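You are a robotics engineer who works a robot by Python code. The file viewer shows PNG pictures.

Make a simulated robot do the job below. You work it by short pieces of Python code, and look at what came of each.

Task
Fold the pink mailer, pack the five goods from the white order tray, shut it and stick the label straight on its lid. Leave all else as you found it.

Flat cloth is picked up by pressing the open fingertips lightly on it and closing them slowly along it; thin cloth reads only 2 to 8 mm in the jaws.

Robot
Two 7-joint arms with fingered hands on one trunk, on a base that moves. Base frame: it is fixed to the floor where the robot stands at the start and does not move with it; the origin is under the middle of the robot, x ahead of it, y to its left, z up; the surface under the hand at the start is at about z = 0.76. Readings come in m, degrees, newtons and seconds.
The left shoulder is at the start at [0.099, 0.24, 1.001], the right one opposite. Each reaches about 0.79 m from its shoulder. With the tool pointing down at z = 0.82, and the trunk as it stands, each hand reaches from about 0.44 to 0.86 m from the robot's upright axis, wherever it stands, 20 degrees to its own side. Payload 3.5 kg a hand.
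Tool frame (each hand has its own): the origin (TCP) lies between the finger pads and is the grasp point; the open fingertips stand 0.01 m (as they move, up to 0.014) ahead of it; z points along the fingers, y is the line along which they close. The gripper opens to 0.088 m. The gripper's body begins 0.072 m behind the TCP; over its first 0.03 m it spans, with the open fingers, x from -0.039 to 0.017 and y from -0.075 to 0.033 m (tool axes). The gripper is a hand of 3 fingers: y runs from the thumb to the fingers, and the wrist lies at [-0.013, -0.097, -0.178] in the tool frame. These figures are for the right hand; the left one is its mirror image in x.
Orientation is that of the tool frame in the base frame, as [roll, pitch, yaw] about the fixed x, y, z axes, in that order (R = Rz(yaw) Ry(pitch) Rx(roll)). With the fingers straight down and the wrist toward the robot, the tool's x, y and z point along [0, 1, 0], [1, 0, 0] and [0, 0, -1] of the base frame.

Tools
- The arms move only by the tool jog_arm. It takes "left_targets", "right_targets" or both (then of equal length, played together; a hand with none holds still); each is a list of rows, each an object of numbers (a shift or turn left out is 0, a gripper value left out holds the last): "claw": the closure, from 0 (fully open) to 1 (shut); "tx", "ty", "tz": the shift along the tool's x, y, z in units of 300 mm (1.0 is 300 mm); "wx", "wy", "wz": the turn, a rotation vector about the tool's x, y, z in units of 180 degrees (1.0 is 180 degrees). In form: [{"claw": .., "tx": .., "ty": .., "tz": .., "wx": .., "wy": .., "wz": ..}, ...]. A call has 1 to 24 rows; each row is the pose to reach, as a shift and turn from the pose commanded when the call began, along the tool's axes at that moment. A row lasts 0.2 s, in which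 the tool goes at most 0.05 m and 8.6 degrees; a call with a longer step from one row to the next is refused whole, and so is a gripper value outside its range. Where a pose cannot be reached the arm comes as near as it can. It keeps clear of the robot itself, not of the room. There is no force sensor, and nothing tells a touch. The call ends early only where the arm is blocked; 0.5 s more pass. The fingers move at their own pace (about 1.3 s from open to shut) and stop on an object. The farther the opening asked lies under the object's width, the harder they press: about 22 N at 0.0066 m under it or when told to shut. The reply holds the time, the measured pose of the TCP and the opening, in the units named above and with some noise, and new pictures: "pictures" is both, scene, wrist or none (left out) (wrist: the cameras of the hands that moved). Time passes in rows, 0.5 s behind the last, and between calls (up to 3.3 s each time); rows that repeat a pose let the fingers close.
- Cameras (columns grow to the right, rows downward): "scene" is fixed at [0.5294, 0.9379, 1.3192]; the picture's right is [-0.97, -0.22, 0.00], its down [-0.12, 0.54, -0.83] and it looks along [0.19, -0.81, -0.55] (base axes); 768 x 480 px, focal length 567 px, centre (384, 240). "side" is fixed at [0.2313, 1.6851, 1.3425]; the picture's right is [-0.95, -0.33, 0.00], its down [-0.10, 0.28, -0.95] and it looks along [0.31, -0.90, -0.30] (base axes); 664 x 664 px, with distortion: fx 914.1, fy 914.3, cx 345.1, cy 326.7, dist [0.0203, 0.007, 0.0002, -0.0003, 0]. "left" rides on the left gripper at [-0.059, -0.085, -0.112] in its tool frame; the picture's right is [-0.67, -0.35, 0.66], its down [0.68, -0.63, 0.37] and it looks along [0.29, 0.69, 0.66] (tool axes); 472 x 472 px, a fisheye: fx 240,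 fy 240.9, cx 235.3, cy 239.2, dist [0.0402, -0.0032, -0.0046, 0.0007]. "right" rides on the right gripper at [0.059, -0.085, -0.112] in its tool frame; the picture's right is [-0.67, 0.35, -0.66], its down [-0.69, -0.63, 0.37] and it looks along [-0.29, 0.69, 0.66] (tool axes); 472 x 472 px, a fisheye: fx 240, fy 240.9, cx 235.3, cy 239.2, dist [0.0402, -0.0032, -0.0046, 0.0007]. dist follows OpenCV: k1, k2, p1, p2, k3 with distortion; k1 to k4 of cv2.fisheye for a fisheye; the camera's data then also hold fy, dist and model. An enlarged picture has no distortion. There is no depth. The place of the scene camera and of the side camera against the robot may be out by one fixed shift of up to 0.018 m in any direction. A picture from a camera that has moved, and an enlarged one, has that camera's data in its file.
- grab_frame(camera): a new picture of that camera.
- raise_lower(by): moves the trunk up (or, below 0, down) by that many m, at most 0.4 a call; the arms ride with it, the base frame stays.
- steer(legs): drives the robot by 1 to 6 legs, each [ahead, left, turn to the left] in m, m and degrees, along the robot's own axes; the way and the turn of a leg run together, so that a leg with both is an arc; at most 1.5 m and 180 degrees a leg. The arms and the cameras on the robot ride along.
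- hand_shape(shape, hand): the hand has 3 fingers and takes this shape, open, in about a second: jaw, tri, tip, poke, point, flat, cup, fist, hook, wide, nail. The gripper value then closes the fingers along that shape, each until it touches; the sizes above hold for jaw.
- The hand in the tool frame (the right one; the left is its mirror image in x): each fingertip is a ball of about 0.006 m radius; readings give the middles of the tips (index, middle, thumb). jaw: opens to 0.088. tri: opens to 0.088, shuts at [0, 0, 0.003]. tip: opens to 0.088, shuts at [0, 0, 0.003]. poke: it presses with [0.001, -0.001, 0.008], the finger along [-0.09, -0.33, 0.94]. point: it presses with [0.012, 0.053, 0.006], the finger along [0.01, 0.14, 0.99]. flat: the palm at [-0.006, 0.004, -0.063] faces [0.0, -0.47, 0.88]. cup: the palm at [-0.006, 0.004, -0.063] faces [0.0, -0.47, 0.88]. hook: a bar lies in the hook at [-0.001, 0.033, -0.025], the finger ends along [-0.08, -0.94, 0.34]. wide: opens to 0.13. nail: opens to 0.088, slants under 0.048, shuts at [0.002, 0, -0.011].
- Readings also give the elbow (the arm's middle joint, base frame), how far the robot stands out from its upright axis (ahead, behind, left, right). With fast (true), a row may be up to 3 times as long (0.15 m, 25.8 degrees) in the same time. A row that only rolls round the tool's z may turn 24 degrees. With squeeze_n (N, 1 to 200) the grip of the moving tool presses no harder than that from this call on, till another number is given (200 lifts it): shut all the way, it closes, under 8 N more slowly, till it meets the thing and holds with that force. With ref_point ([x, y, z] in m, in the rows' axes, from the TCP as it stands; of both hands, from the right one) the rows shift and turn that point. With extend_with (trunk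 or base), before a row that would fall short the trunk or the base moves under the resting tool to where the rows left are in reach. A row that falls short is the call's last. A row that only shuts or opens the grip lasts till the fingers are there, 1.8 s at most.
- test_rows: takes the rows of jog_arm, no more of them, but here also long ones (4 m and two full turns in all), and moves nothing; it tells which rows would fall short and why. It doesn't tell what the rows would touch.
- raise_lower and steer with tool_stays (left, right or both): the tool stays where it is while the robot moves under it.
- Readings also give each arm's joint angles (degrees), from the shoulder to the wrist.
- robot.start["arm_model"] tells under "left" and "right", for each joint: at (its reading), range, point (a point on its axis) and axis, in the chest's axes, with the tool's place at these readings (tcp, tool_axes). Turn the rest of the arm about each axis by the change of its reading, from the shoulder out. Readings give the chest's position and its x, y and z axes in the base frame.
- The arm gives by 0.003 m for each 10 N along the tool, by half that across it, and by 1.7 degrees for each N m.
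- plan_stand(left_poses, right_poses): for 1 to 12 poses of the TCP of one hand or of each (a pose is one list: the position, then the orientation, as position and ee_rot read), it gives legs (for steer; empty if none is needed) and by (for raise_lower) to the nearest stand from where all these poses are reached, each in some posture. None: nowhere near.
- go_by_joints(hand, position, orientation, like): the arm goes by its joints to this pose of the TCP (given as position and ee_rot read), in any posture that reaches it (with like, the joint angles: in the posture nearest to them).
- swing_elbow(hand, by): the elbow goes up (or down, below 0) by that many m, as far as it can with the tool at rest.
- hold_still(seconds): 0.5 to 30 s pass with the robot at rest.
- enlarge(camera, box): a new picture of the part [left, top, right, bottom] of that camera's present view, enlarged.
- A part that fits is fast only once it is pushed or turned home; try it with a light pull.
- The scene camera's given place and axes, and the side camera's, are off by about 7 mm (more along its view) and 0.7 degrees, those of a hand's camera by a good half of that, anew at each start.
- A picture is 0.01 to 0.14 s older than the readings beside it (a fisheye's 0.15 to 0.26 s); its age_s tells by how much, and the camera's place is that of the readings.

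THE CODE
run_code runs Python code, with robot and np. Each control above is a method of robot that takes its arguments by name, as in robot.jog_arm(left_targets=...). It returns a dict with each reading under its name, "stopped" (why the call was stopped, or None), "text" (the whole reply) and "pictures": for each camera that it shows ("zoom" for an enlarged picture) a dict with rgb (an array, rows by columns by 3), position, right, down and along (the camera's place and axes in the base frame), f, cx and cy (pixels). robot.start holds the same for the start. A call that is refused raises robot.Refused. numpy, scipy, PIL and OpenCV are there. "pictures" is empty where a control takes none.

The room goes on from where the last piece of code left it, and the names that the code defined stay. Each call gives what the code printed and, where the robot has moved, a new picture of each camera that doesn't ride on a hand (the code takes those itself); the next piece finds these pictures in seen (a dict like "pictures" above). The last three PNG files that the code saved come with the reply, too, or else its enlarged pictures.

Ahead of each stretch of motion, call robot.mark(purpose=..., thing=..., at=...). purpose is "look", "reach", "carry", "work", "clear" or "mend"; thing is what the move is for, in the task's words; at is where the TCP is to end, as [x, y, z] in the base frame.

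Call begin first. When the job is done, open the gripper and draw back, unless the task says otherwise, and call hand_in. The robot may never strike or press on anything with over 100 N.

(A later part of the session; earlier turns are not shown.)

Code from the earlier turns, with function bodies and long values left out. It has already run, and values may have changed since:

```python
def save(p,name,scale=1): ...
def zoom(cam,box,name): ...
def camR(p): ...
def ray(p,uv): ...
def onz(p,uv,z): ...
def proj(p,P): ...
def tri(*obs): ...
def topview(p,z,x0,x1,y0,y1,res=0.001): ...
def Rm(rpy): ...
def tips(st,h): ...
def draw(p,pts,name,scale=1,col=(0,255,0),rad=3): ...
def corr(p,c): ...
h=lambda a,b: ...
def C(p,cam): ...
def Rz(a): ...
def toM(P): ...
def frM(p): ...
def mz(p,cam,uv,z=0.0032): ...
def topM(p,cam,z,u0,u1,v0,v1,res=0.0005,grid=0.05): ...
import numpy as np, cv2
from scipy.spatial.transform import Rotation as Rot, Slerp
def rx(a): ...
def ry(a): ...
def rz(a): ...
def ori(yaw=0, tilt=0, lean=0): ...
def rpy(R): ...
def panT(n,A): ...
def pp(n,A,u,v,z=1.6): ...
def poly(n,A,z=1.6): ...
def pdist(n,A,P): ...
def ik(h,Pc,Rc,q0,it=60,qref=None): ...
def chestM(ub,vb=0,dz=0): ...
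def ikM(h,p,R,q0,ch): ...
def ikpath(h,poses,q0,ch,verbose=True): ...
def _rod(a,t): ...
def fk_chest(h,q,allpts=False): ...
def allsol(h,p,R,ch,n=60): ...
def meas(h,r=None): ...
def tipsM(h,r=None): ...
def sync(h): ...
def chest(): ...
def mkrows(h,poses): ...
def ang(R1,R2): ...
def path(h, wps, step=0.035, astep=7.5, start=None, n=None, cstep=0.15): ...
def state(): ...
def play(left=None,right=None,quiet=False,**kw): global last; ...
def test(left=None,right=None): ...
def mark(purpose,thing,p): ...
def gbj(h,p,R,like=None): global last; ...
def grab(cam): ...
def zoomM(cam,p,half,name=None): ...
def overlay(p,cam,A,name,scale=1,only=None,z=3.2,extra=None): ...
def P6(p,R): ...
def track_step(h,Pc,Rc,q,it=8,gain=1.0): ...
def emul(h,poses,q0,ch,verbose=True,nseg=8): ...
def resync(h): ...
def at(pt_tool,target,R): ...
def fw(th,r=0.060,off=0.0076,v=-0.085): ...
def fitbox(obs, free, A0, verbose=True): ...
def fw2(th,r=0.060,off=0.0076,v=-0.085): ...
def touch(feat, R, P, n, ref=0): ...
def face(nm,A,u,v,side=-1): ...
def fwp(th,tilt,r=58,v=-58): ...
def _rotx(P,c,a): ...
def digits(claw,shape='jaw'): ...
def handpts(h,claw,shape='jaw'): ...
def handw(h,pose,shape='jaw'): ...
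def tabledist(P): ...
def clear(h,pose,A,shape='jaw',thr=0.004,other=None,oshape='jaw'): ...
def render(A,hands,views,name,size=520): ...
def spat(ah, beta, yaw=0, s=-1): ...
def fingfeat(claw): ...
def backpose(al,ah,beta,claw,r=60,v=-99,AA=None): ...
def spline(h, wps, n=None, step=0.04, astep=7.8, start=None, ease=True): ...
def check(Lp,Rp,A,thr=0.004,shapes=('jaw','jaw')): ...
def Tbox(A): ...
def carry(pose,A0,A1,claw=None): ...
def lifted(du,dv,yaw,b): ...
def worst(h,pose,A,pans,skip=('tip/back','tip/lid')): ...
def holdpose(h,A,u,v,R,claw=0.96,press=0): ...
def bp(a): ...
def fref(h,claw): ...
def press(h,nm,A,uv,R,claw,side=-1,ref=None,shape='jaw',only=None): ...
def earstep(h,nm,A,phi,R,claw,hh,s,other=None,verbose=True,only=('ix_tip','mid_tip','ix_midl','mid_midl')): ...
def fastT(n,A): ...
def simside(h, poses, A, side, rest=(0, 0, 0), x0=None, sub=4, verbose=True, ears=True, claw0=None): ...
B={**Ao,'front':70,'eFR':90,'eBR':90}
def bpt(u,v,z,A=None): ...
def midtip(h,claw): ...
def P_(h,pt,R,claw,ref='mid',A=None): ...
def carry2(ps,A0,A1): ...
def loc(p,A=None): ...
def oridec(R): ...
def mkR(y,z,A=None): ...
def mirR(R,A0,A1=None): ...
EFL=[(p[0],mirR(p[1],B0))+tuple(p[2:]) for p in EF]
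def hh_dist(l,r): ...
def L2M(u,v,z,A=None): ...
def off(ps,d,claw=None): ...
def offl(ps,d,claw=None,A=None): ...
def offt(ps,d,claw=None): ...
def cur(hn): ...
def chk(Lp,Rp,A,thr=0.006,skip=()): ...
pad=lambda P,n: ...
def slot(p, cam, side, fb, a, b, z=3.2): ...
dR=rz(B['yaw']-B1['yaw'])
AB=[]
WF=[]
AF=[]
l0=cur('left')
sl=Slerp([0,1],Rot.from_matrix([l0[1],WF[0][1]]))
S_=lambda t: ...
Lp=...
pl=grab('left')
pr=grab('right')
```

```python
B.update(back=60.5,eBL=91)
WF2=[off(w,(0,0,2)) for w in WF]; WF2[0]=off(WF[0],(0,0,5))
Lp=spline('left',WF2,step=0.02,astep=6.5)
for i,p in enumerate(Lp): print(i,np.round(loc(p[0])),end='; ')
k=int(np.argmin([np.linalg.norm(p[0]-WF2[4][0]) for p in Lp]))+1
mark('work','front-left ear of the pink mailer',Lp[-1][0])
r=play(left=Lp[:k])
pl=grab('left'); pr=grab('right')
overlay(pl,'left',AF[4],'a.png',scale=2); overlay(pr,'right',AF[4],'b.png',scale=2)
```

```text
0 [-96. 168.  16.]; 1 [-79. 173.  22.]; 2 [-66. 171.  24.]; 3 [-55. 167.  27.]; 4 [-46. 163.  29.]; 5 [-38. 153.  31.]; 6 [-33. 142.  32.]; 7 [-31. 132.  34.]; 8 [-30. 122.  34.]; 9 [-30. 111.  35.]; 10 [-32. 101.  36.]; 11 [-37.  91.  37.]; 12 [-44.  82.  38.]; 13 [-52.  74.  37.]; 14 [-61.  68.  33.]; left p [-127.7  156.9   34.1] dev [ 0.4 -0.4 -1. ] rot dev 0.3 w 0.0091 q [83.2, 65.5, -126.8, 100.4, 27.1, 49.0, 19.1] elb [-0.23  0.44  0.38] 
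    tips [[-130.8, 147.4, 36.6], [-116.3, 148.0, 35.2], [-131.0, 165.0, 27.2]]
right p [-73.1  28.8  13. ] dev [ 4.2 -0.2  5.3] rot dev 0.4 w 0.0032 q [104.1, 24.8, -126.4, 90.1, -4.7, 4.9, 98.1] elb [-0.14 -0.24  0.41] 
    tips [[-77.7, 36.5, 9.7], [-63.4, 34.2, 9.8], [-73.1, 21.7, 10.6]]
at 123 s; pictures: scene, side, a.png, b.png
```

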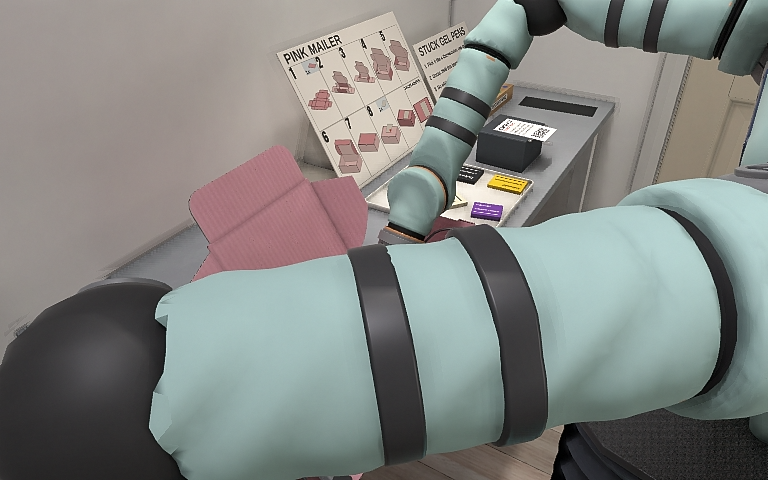

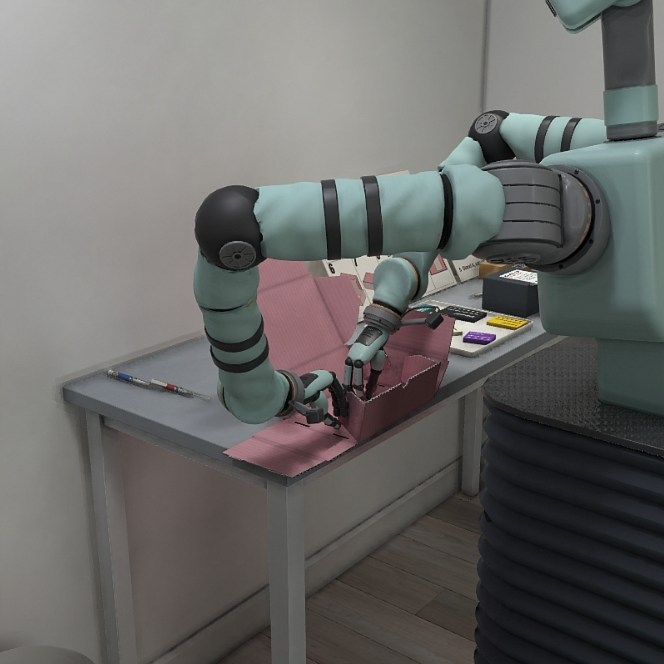

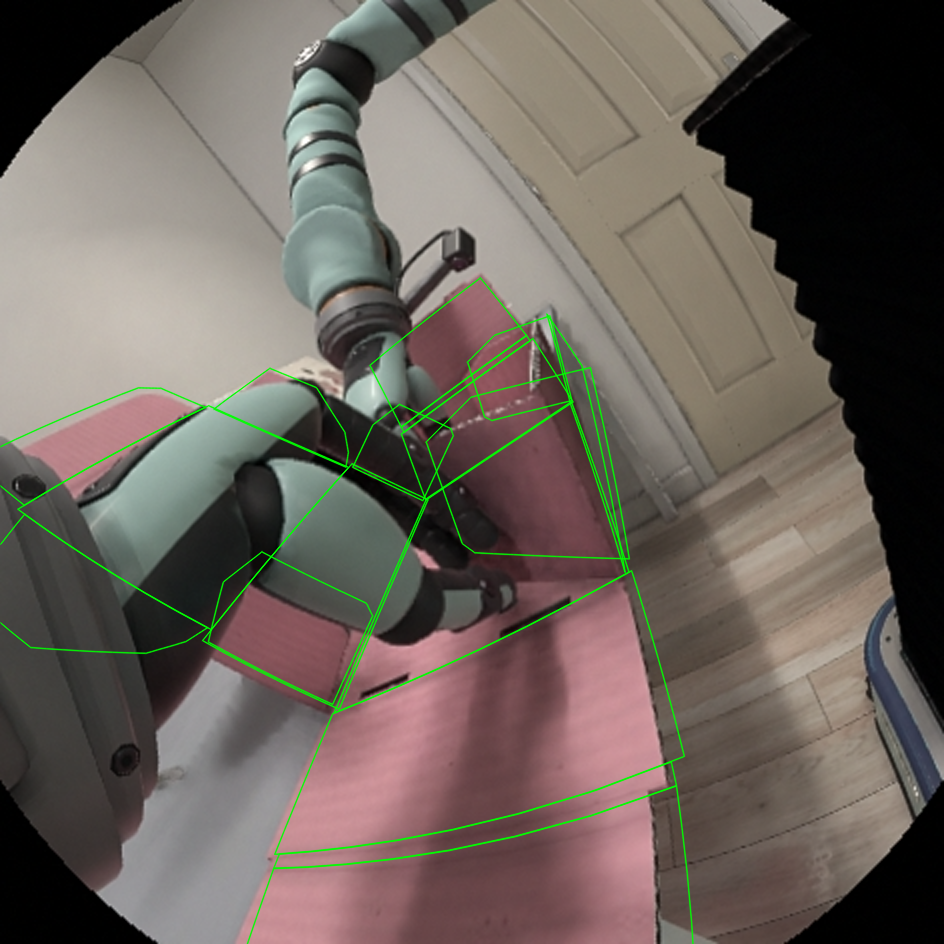

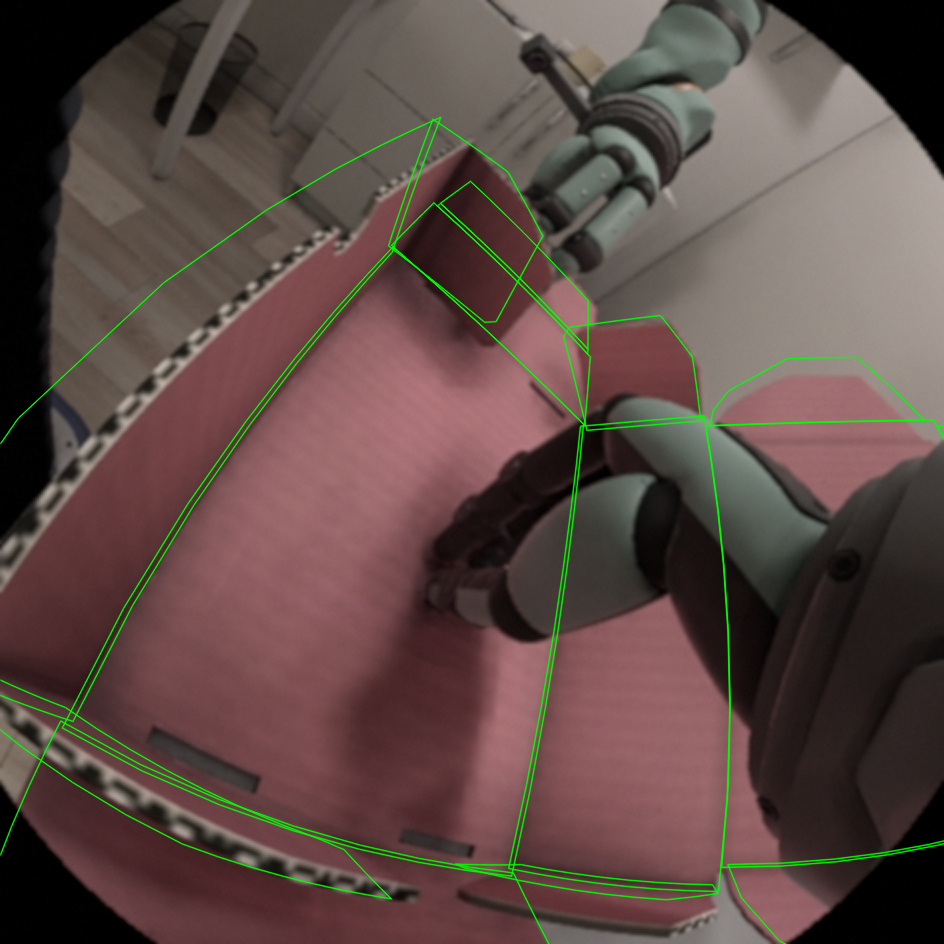

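```python
Lq=[offl(p,(0,0,-1)) for p in Lp[k:]]; Lq[-1]=offl(Lq[-1],(2,0,0))
r=play(left=Lq)
pl=grab('left'); pr=grab('right')
overlay(pl,'left',AF[-1],'a.png',scale=2); overlay(pr,'right',AF[-1],'b.png',scale=2)
```

```text
left p [-152.   108.8   31. ] dev [ 0.5 -2.5 -0.6] rot dev 0.3 w 0.0084 q [99.8, 49.4, -135.0, 100.5, 8.0, 37.6, 66.8] elb [-0.17  0.36  0.42] 
    tips [[-157.0, 98.3, 30.7], [-143.3, 98.8, 25.1], [-155.2, 119.2, 28.6]]
right p [-73.2  29.3  13. ] dev [4.1 0.3 5.3] rot dev 0.1 w 0.0042 q [104.5, 25.0, -126.3, 90.7, -4.6, 4.7, 98.3] elb [-0.14 -0.24  0.42] 
    tips [[-77.8, 37.0, 9.8], [-62.8, 36.4, 10.1], [-74.6, 20.9, 11.0]]
at 125 s; pictures: scene, side, a.png, b.png
```

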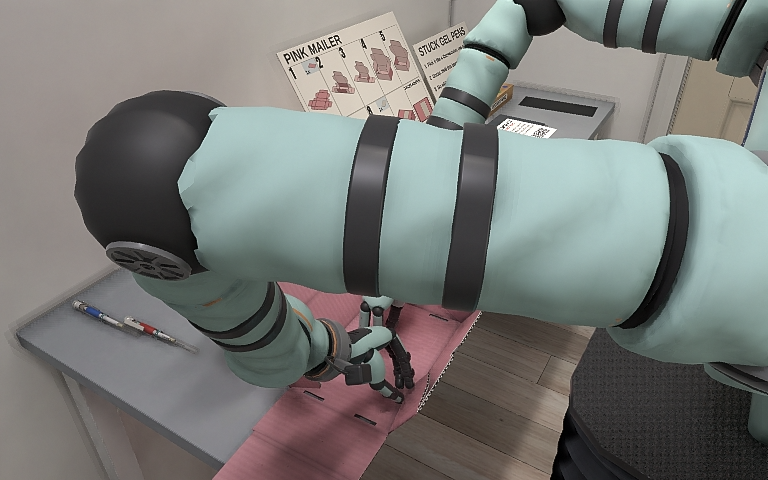

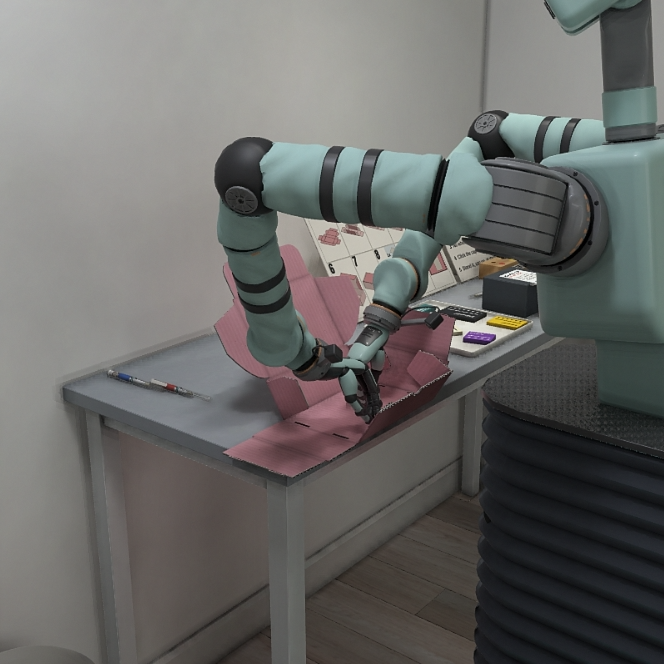

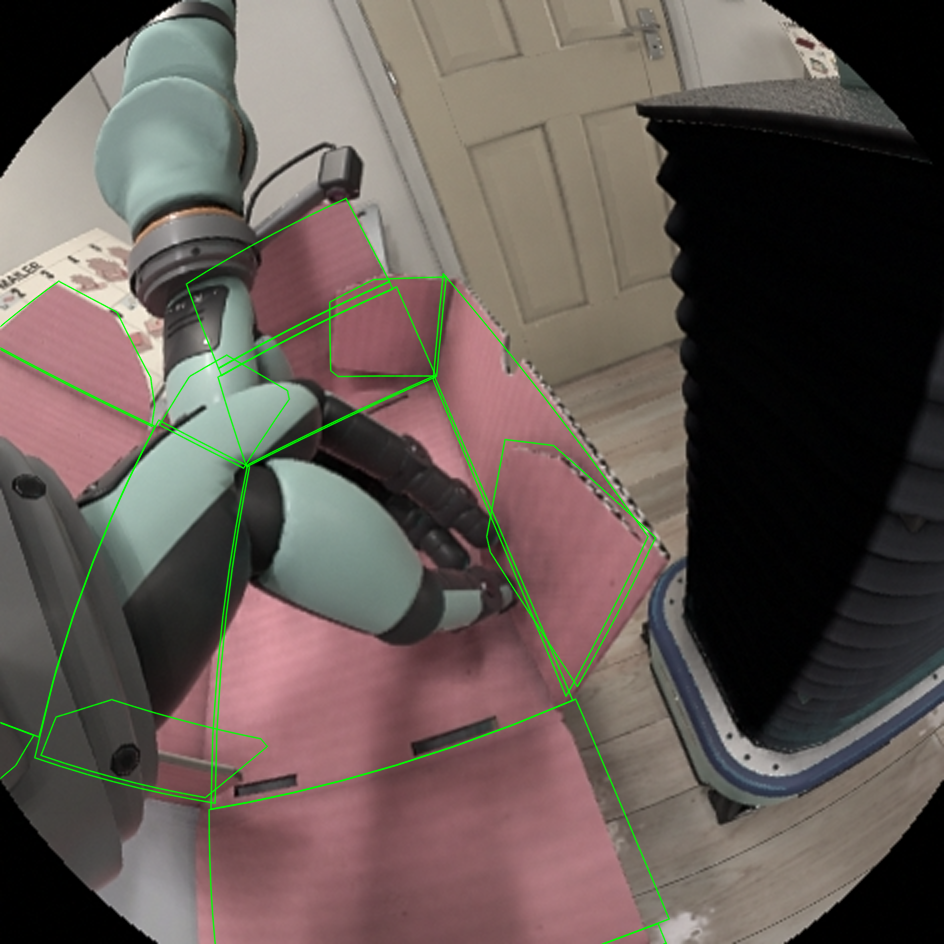

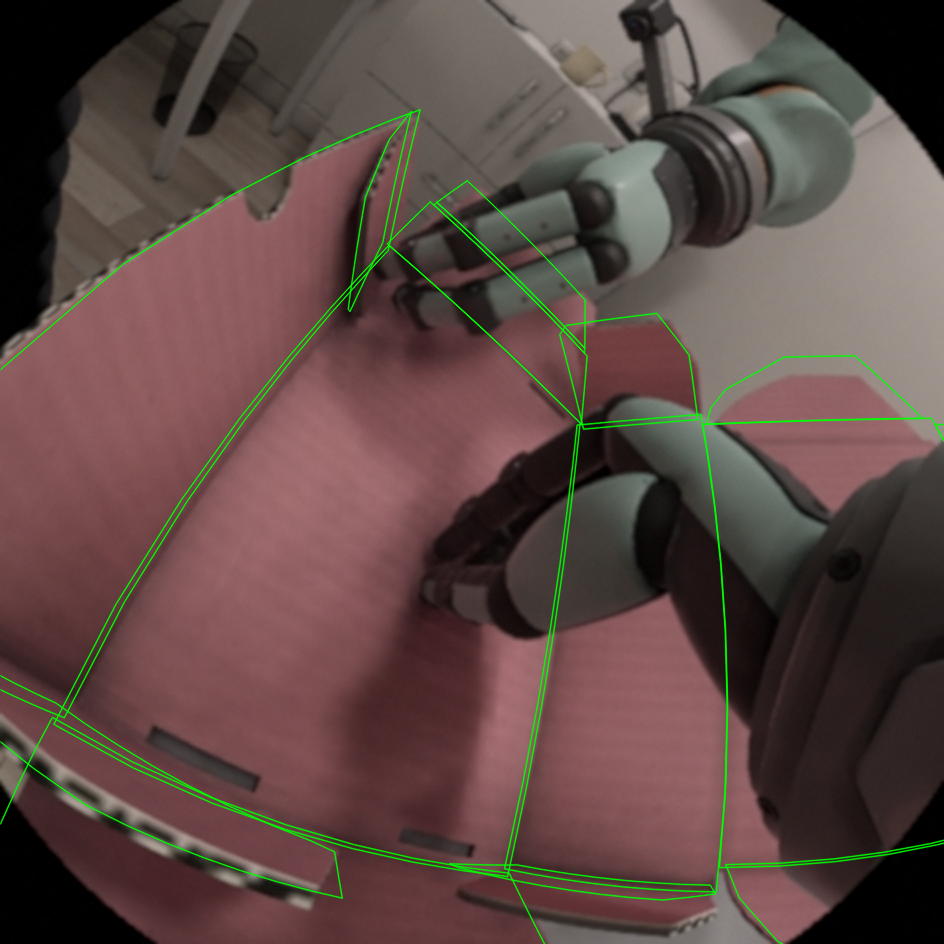

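```python
sc=seen['scene']
oS=slot(sc,'scene','L','B',(608,784),(648,798))+slot(sc,'scene','L','F',(752,846),(710,830))
oL=slot(pl,'left','L','B',(236,792),(297,781))+slot(pl,'left','L','F',(495,724),(414,750))
oR=slot(pr,'right','L','B',(564,416),(531,383))+slot(pr,'right','R','F',(150,735),(259,783))+slot(pr,'right','R','B',(473,851),(401,835))
for o_ in(oS,oL,oR): 
    A=fitbox(o_,['du','dv','yaw'],B,verbose=False); print(A['du'],A['dv'],A['yaw'])
A=fitbox(oS+oL+oR,['du','dv','yaw'],B)
B.update(du=A['du'],dv=A['dv'],yaw=A['yaw'],eFL=90,front=63,back=60)
def Rl(tilt,yaw=90,lean=0,A=None): return ori(yaw+(A or B)['yaw'],tilt,lean)
print(np.round(Rl(28),2))
RT=Rl(28)
FW=[P_('right',(-4,v,z),RT,c,'fin') for v,z,c in[(-203,108,0.45),(-150,115,0.4),(-110,117,0.36),(-80,108,0.36),(-58,93,0.36)]]
o=simside('right',spline('right',FW[1:],start=FW[0],step=0.015),B,'R',rest=(46,12,10))
print(np.round(loc(FW[-1][0])),[np.round(loc(x)) for x in handw('right',FW[-1])[1][[i for i,n in enumerate(handw('right',FW[-1])[0]) if n=='th_tip']]])
```

```text
-83.1 48.9 5.1
-84.8 52.4 4.1
-83.0 51.4 4.0
{'du': -83.9, 'dv': 51.5, 'yaw': 4.4, 'front': 64, 'eFL': -8.1, 'eFR': 88, 'back': 60.5, 'dz': 0, 'pitch': 0, 'lid': -2.5, 'eBL': 91, 'wingR': 36.4, 'wingL': 0, 'eBR': 90, 'sideR': 46, 'spineR': 12, 'rollR': 10} [-1.2  0.4 -1.9  2.2 -1.7  2.2 -1.7  0.6 -0.9 -0.5 -0.4 -1.4  0.2 -2.  -1.4 -1.1  0.  -1.1 -1.2 -2.2 -0.9 -0.6 -0.8  1.1  1.2 -0.1  0.6 -0.6]
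[[-1.   -0.07 -0.04]
 [-0.08  0.88  0.47]
 [ 0.    0.47 -0.88]]
0 [49. 14. 12.] {'mid_midl/roll': -0.0} {}
1 [53. 16. 14.] {'mid_midl/roll': -0.0} {}
2 [58. 18. 16.] {'mid_midl/roll': -0.0} {}
3 [63. 20. 17.] {'mid_tip/roll': -0.0} {}
4 [69. 23. 20.] {'mid_tip/roll': -0.0} {}
5 [74. 27. 23.] {'mid_tip/roll': -0.0} {}
6 [78. 30. 26.] {'mid_tip/roll': -0.0} {}
7 [81. 35. 31.] {'mid_tip/roll': -0.0} {}
8 [80. 40. 40.] {'th_tip/side': -0.0, 'th_tip/spine': -0.0, 'ix_tip/roll': 0.3, 'mid_tip/roll': -0.1, 'ear/roll': -0.1} {}
9 [88.  3. 80.] {'th_tip/side': -1.2, 'ear/spine': -0.2, 'ix_tip/roll': -0.2, 'mid_tip/roll': -0.4, 'ear/roll': -2.0} {}
[ -6. -89.  80.] [array([  -6., -122.,   70.]), array([  -6., -119.,   62.])]
at 125 s; pictures: none, as the robot has not moved
```

```python
LH=holdpose('left',B,3,42,Rl(0,-90),0.97,0.0055)
l0=cur('left'); r0=cur('right')
sl=Slerp([0,1],Rot.from_matrix([l0[1],LH[1]])); S_=lambda t:sl(t).as_matrix()
Lp=spline('left',[(L2M(-25,66,38),S_(0.4),0.92),(L2M(0,58,38),S_(0.85),0.96)],step=0.02)+[offl(LH,(0,6,24)),off(LH,(0,0,14)),off(LH,(0,0,5)),LH]
FW=[P_('right',(-6,v,z),RT,c,'fin') for v,z,c in[(-207,110,0.5),(-150,115,0.4),(-110,117,0.36),(-82,108,0.36),(-64,96,0.36)]]
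Rp=[r0]*2+spline('right',[(L2M(5,-35,50),r0[1],0.95),(L2M(-3,-95,128),Rl(3),0.9),(L2M(-6,-175,148),Rl(12),0.8),(L2M(-6,-228,122),Rl(24),0.62),FW[0]],step=0.042)
print(len(Lp),len(Rp))
chk(Lp,Rp,B,0.01)
Rq=spline('right',FW[1:],start=FW[0],step=0.02)
n=len(Rp)+len(Rq); print(n)
test(left=pad(Lp,min(n,24)),right=(Rp+Rq)[:24])
```

```text
8 10
0 L [-45  67  36] eFL:thenar 3 | R [  5 -23   8] base:ix_tip -5 table:ix_tip -2 | (26, 'mid_prox', 'ix_prox')
1 L [-28  66  38]  | R [  5 -23   8] base:ix_tip -5 table:ix_tip -2 | (19, 'mid_prox', 'ix_prox')
2 L [-13  64  38]  | R [  5 -34  47]  | (25, 'mid_prox', 'ix_prox')
3 L [ 0 58 38]  | R [  3 -53  84]  | 
4 L [ 2 50 32]  | R [ -1 -79 117]  | 
5 L [ 2 44 22] base:ix_tip 9 | R [  -4 -111  135]  | 
6 L [ 2 44 13] base:ix_tip 0 table:ix_tip 3 | R [  -5 -153  146]  | 
7 L [ 2 44  8] base:ix_tip -5 table:ix_tip -2 | R [  -6 -192  145]  | 
8 L [ 2 44  8]  | R [  -6 -226  126]  | 
9 L [ 2 44  8]  | R [  -8 -233  100] rollR:mid_midl 10 | 
18
every row is in reach
left fingertips at the last pose, as now bent (base frame): [[0.656, 0.431, 0.764], [0.669, 0.426, 0.765], [0.667, 0.45, 0.766]]
right fingertips at the last pose, as now bent (base frame): [[0.613, 0.316, 0.844], [0.626, 0.313, 0.844], [0.613, 0.302, 0.838]]
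at 125 s; pictures: scene, side
```

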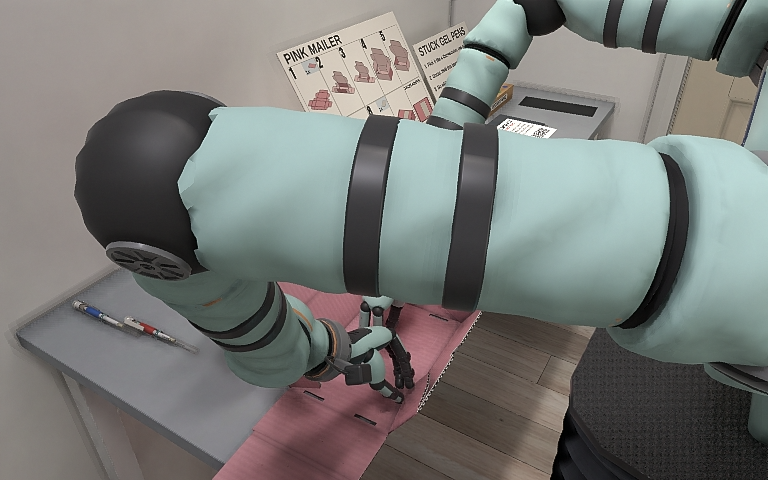

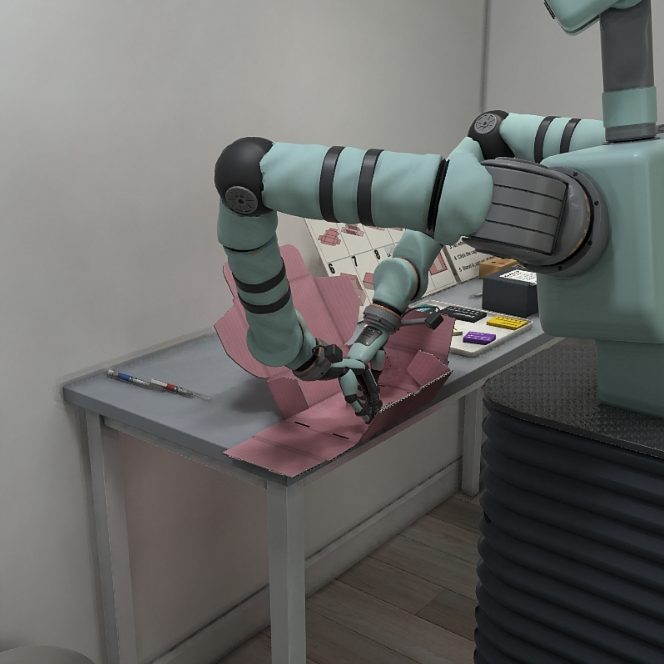

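```python
Lp=spline('left',[(L2M(-25,68,38),S_(0.4),0.92),(L2M(-3,64,38),S_(0.85),0.96)],step=0.02)+[offl(LH,(0,10,26)),offl(LH,(0,2,16)),off(LH,(0,0,5)),LH]
Rp=[r0]+Rp
chk(Lp[:6],Rp[:6],B,0.005)
mark('reach','right inner flap of the pink mailer',Rp[-1][0])
r=play(left=pad(Lp,len(Rp)),right=Rp)
pl=grab('left'); pr=grab('right')
overlay(pl,'left',B,'a.png',scale=2); overlay(pr,'right',B,'b.png',scale=2)
```

```text
0 L [-44  68  36] eFL:thenar 3 | R [  5 -23   8] base:ix_tip -5 table:ix_tip -2 | (27, 'mid_prox', 'ix_prox')
1 L [-28  68  38]  | R [  5 -23   8] base:ix_tip -5 table:ix_tip -2 | (21, 'mid_prox', 'ix_prox')
2 L [-14  67  38]  | R [  5 -23   8] base:ix_tip -5 table:ix_tip -2 | (18, 'mid_prox', 'ix_prox')
3 L [-3 64 38]  | R [  5 -34  47]  | (25, 'mid_prox', 'mid_prox')
4 L [ 2 54 34]  | R [  3 -53  84]  | 
5 L [ 2 46 24]  | R [ -1 -79 117]  | 
left p [-86.4  92.   11.8] dev [-0.7 -3.6  4.1] rot dev 0.2 w 0.0052 q [101.6, 46.0, -131.0, 102.1, 8.8, 9.7, 65.5] elb [-0.16  0.33  0.42] 
    tips [[-90.8, 83.7, 9.1], [-76.5, 85.9, 9.1], [-87.6, 100.1, 10.1]]
right p [ -72.7 -181.3  100.5] dev [ 1.3 -0.   1. ] rot dev 0.2 w 0.04 q [83.7, 70.6, -107.9, 94.4, -11.0, 55.9, 42.5] elb [-0.24 -0.47  0.4 ] 
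    tips [[-79.9, -156.2, 109.6], [-65.6, -155.8, 110.5], [-70.5, -205.0, 84.9]]
at 128 s; pictures: scene, side, a.png, b.png
```

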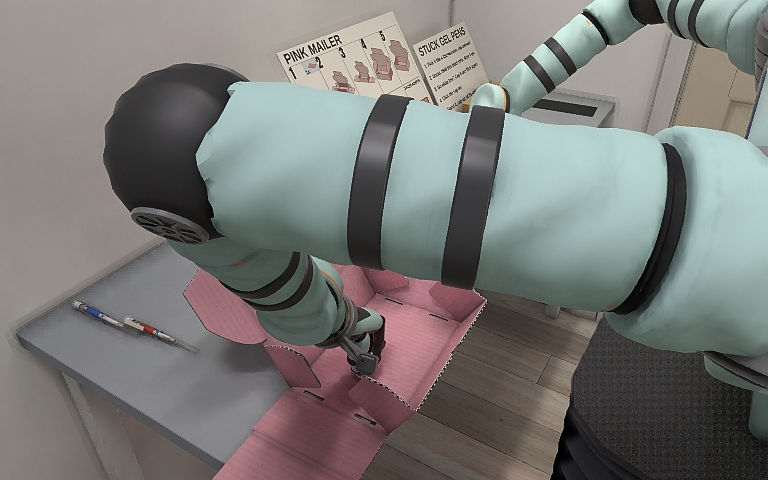

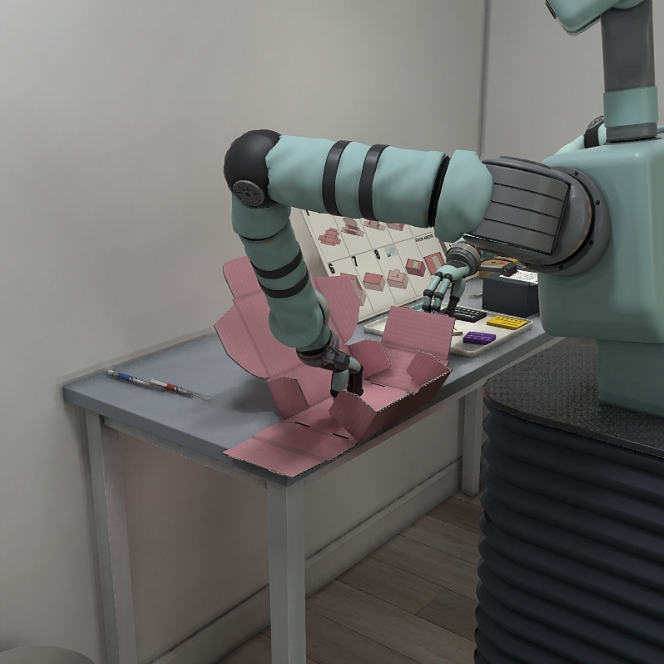

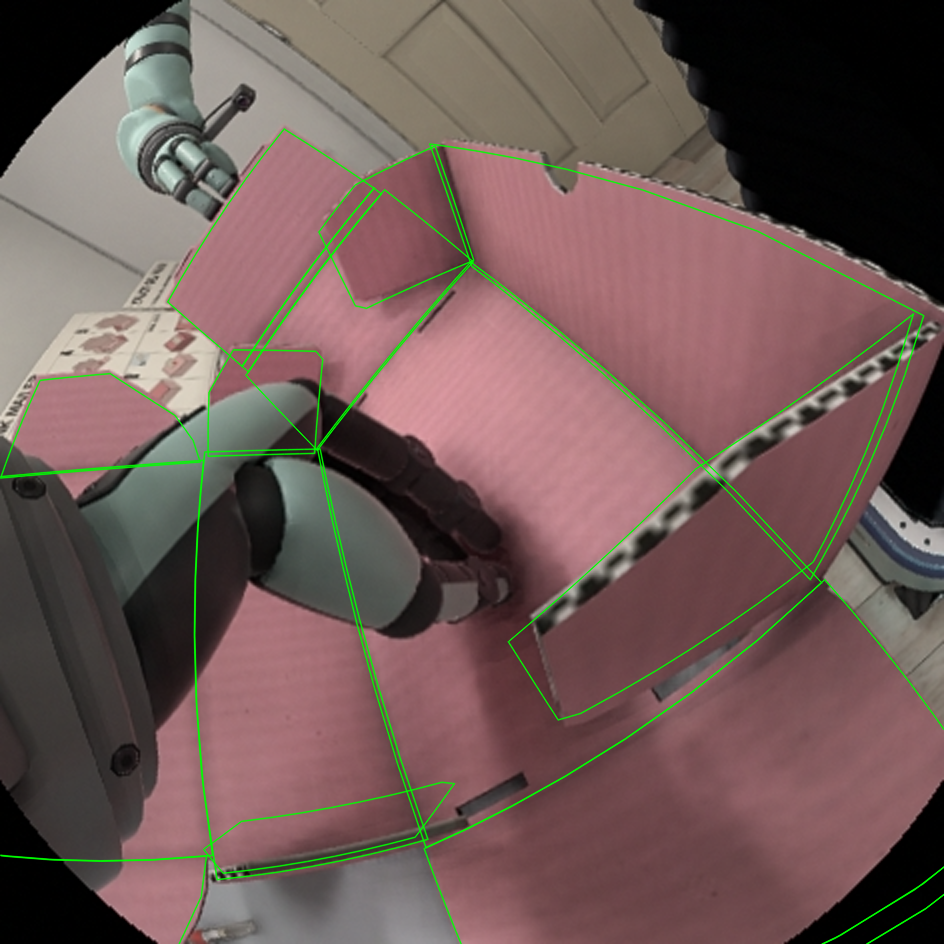

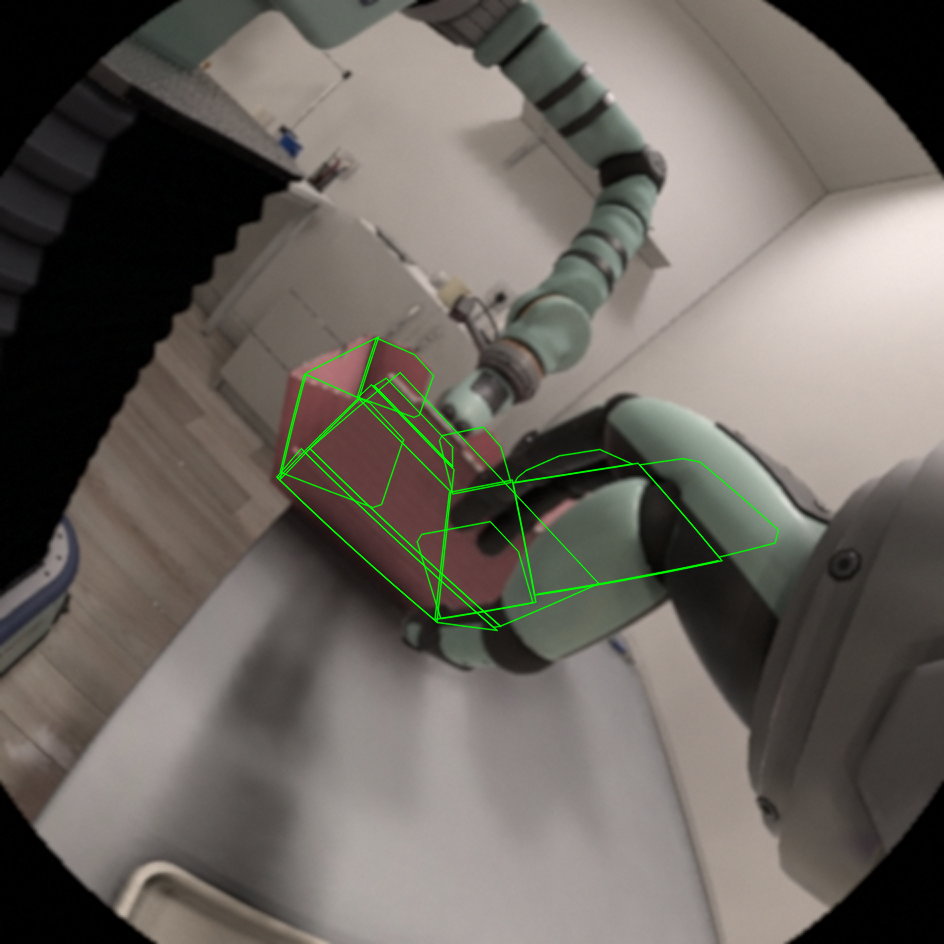

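```python
z1=zoomM('scene',bpt(0,107,45),75,'a.png'); z2=zoomM('side',bpt(0,107,45),75,'b.png')
print(type(z1), z1.keys() if hasattr(z1,'keys') else None)
```

```text
<class 'dict'> dict_keys(['position', 'right', 'down', 'along', 'f', 'cx', 'cy', 'age_s', 'rgb'])
at 128 s; pictures: a.png, b.png
```

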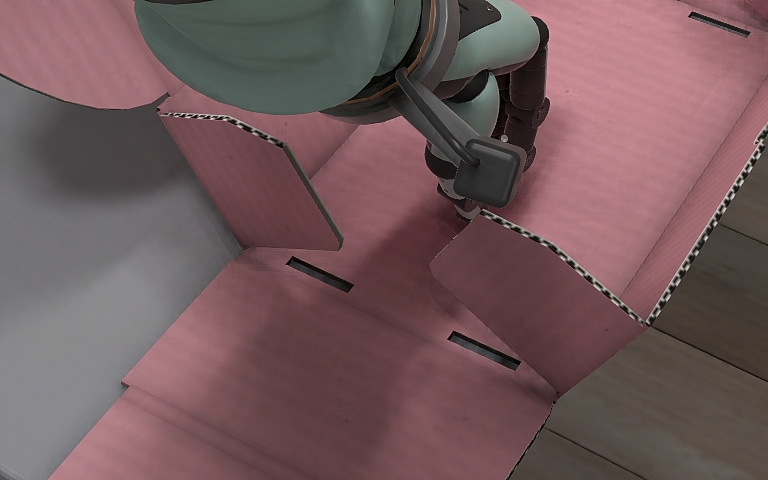

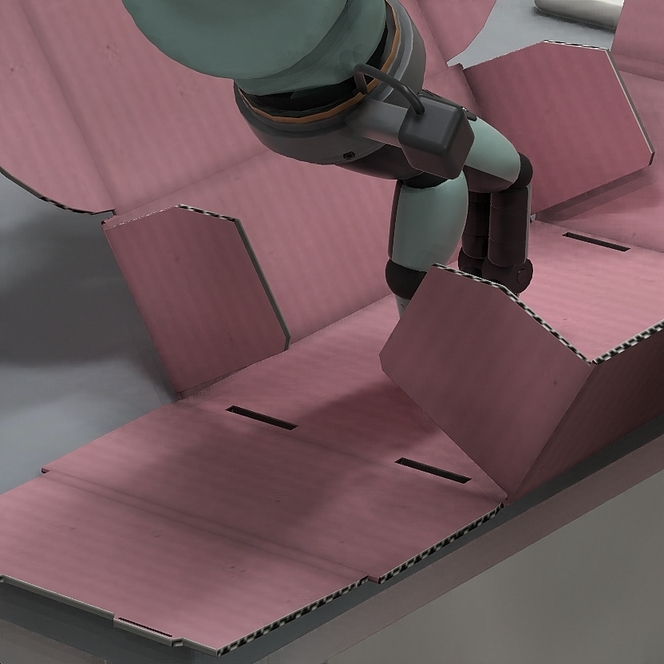

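```python
def slot1(p,cam,side,fb,a,b): return slot(p,cam,side,fb,(2*a[0]+.5,2*a[1]+.5),(2*b[0]+.5,2*b[1]+.5))
def earo(p,cam,nm,H=None,P1=None,P2=None,T=None):
    sg=1 if nm[2]=='L' else -1; t=-1 if nm[1]=='F' else 1; o=[]
    for uv,(hh,s) in((H,(67,0)),(P1,(64,41.5)),(P2,(50.7,66)),(T,(7.5,66))):
        if uv is not None: o.append((p,cam,np.array(uv,float),nm,(t*(70+hh),sg*(107.5+s),1.6)))
    return o
o1=slot1(z1,'scene','L','B',(288,261),(352,289))+slot1(z1,'scene','L','F',(519,367),(449,336))+earo(z1,'scene','eBL',(160,113),(229,117),(286,144),(342,243))+earo(z1,'scene','eFL',(645,324),(548,245),(482,213),(430,266))
o2=slot1(z2,'side','L','B',(228,408),(297,428))+slot1(z2,'side','L','F',(470,481),(397,460))+slot1(z2,'side','R','B',(564,234),(628,249))+earo(z2,'side','eBL',(104,224),(181,207),(238,220),(289,340))+earo(z2,'side','eFL',(590,362),(505,288),(434,265),(379,355))+earo(z2,'side','eBR',(464,68),(548,42),(608,50),(653,153))
A=fitbox(o1+o2,['du','dv','yaw','front','back','eFL','eBL','eBR'],B)
A1=fitbox(o1,['du','dv','front','back','eFL','eBL'],B); A2=fitbox(o2,['du','dv','yaw','front','back','eFL','eBL','eBR'],B)
```

```text
{'du': -85.0, 'dv': 49.1, 'yaw': 4.1, 'front': 60.0, 'eFL': 91.0, 'eFR': 88, 'back': 59.5, 'dz': 0, 'pitch': 0, 'lid': -2.5, 'eBL': 84.8, 'wingR': 36.4, 'wingL': 0, 'eBR': 84.7, 'sideR': 46, 'spineR': 12, 'rollR': 10} [ 1.4 -1.3 -1.2 -0.8 -1.6 -1.7  1.4 -1.7  2.6  0.7  0.3  1.3  0.7  2.8  1.1 -2.4 -0.   0.6  1.4 -0.3 -2.1 -0.5  1.1 -3.3  1.2  0.  -2.8  0.1 -2.8  0.6  1.2
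  0.3  1.9 -1.  -0.3  0.2  2.2  5.3 -1.5 -0.9 -0.1  2.8  0.4 -1.7  2.5  4.4 -4.9  0.1 -1.5  1.9  1.9  0.6 -1.7  1.5 -2.3 -1.3  0.3  0.6  1.2  0.1]
{'du': -84.8, 'dv': 49.5, 'yaw': 4.4, 'front': 60.2, 'eFL': 90.7, 'eFR': 88, 'back': 59.1, 'dz': 0, 'pitch': 0, 'lid': -2.5, 'eBL': 85.1, 'wingR': 36.4, 'wingL': 0, 'eBR': 90, 'sideR': 46, 'spineR': 12, 'rollR': 10} [ 1.  -0.  -1.4  0.2 -1.2 -1.2  1.5 -1.   0.9  2.4 -1.   1.7 -0.1  2.4  1.  -3.1  0.4  0.2  1.2  0.2 -2.7  0.5  0.6 -1.8]
{'du': -84.5, 'dv': 48.4, 'yaw': 4.2, 'front': 60.2, 'eFL': 91.6, 'eFR': 88, 'back': 59.8, 'dz': 0, 'pitch': 0, 'lid': -2.5, 'eBL': 84.5, 'wingR': 36.4, 'wingL': 0, 'eBR': 85.1, 'sideR': 46, 'spineR': 12, 'rollR': 10} [ 1.4 -0.9 -2.6 -0.8 -2.7 -0.5  1.3 -0.8  1.7 -1.8 -0.5 -0.6  3.2  4.2 -0.8 -1.2  0.4  3.   0.4 -1.3  2.2  2.9 -4.6 -1.4 -0.7  0.5  3.1 -0.6 -1.2  0.4 -2.
 -1.6  0.5  0.8  0.9  0.4]
at 128 s; pictures: none, as the robot has not moved
```

```python
B.update(du=-84.9,dv=49.2,yaw=4.2,front=60,back=59.5,eFL=91,eBL=85,eBR=85,eFR=87)
RT=Rl(28)
FW=[P_('right',(-6,v,z),RT,c,'fin') for v,z,c in[(-150,115,0.4),(-110,117,0.36),(-82,108,0.36),(-64,95,0.36)]]
Rq=spline('right',FW,step=0.02)
o=simside('right',Rq,B,'R',rest=(46,12,10),verbose=False)
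mark('work','right inner flap of the pink mailer',Rq[-1][0])
r=play(right=Rq)
pl=grab('left'); pr=grab('right')
overlay(pl,'left',o[-1],'a.png',scale=2); overlay(pr,'right',o[-1],'b.png',scale=2); z2=zoomM('side',bpt(0,-90,60),75,'c.png'); print(o[-1])
```

```text
left p [-86.   91.   11.9] dev [-0.3 -4.6  4.2] rot dev 0.3 w 0.0023 q [101.4, 46.0, -130.7, 102.0, 8.7, 9.9, 65.4] elb [-0.16  0.34  0.42] 
    tips [[-90.9, 84.2, 9.5], [-75.4, 83.9, 9.0], [-86.6, 98.6, 10.0]]
right p [-85.3 -50.   82. ] dev [ 0.6 -3.7  0.4] rot dev 0.3 w 0.057 q [83.1, 55.4, -103.2, 98.8, -2.4, 32.5, 52.3] elb [-0.19 -0.41  0.36] 
    tips [[-92.7, -19.0, 95.7], [-79.2, -18.9, 95.0], [-81.8, -79.6, 63.0]]
{'du': -84.9, 'dv': 49.2, 'yaw': 4.2, 'front': 60, 'eFL': 91, 'eFR': 87, 'back': 59.5, 'dz': 0, 'pitch': 0, 'lid': -2.5, 'eBL': 85, 'wingR': 36.4, 'wingL': 0, 'eBR': 85, 'sideR': np.float64(83.54346787910207), 'spineR': np.float64(-2.6086580966783908), 'rollR': np.float64(21.908198720051235)}
at 130 s; pictures: scene, side, a.png, b.png, c.png
```

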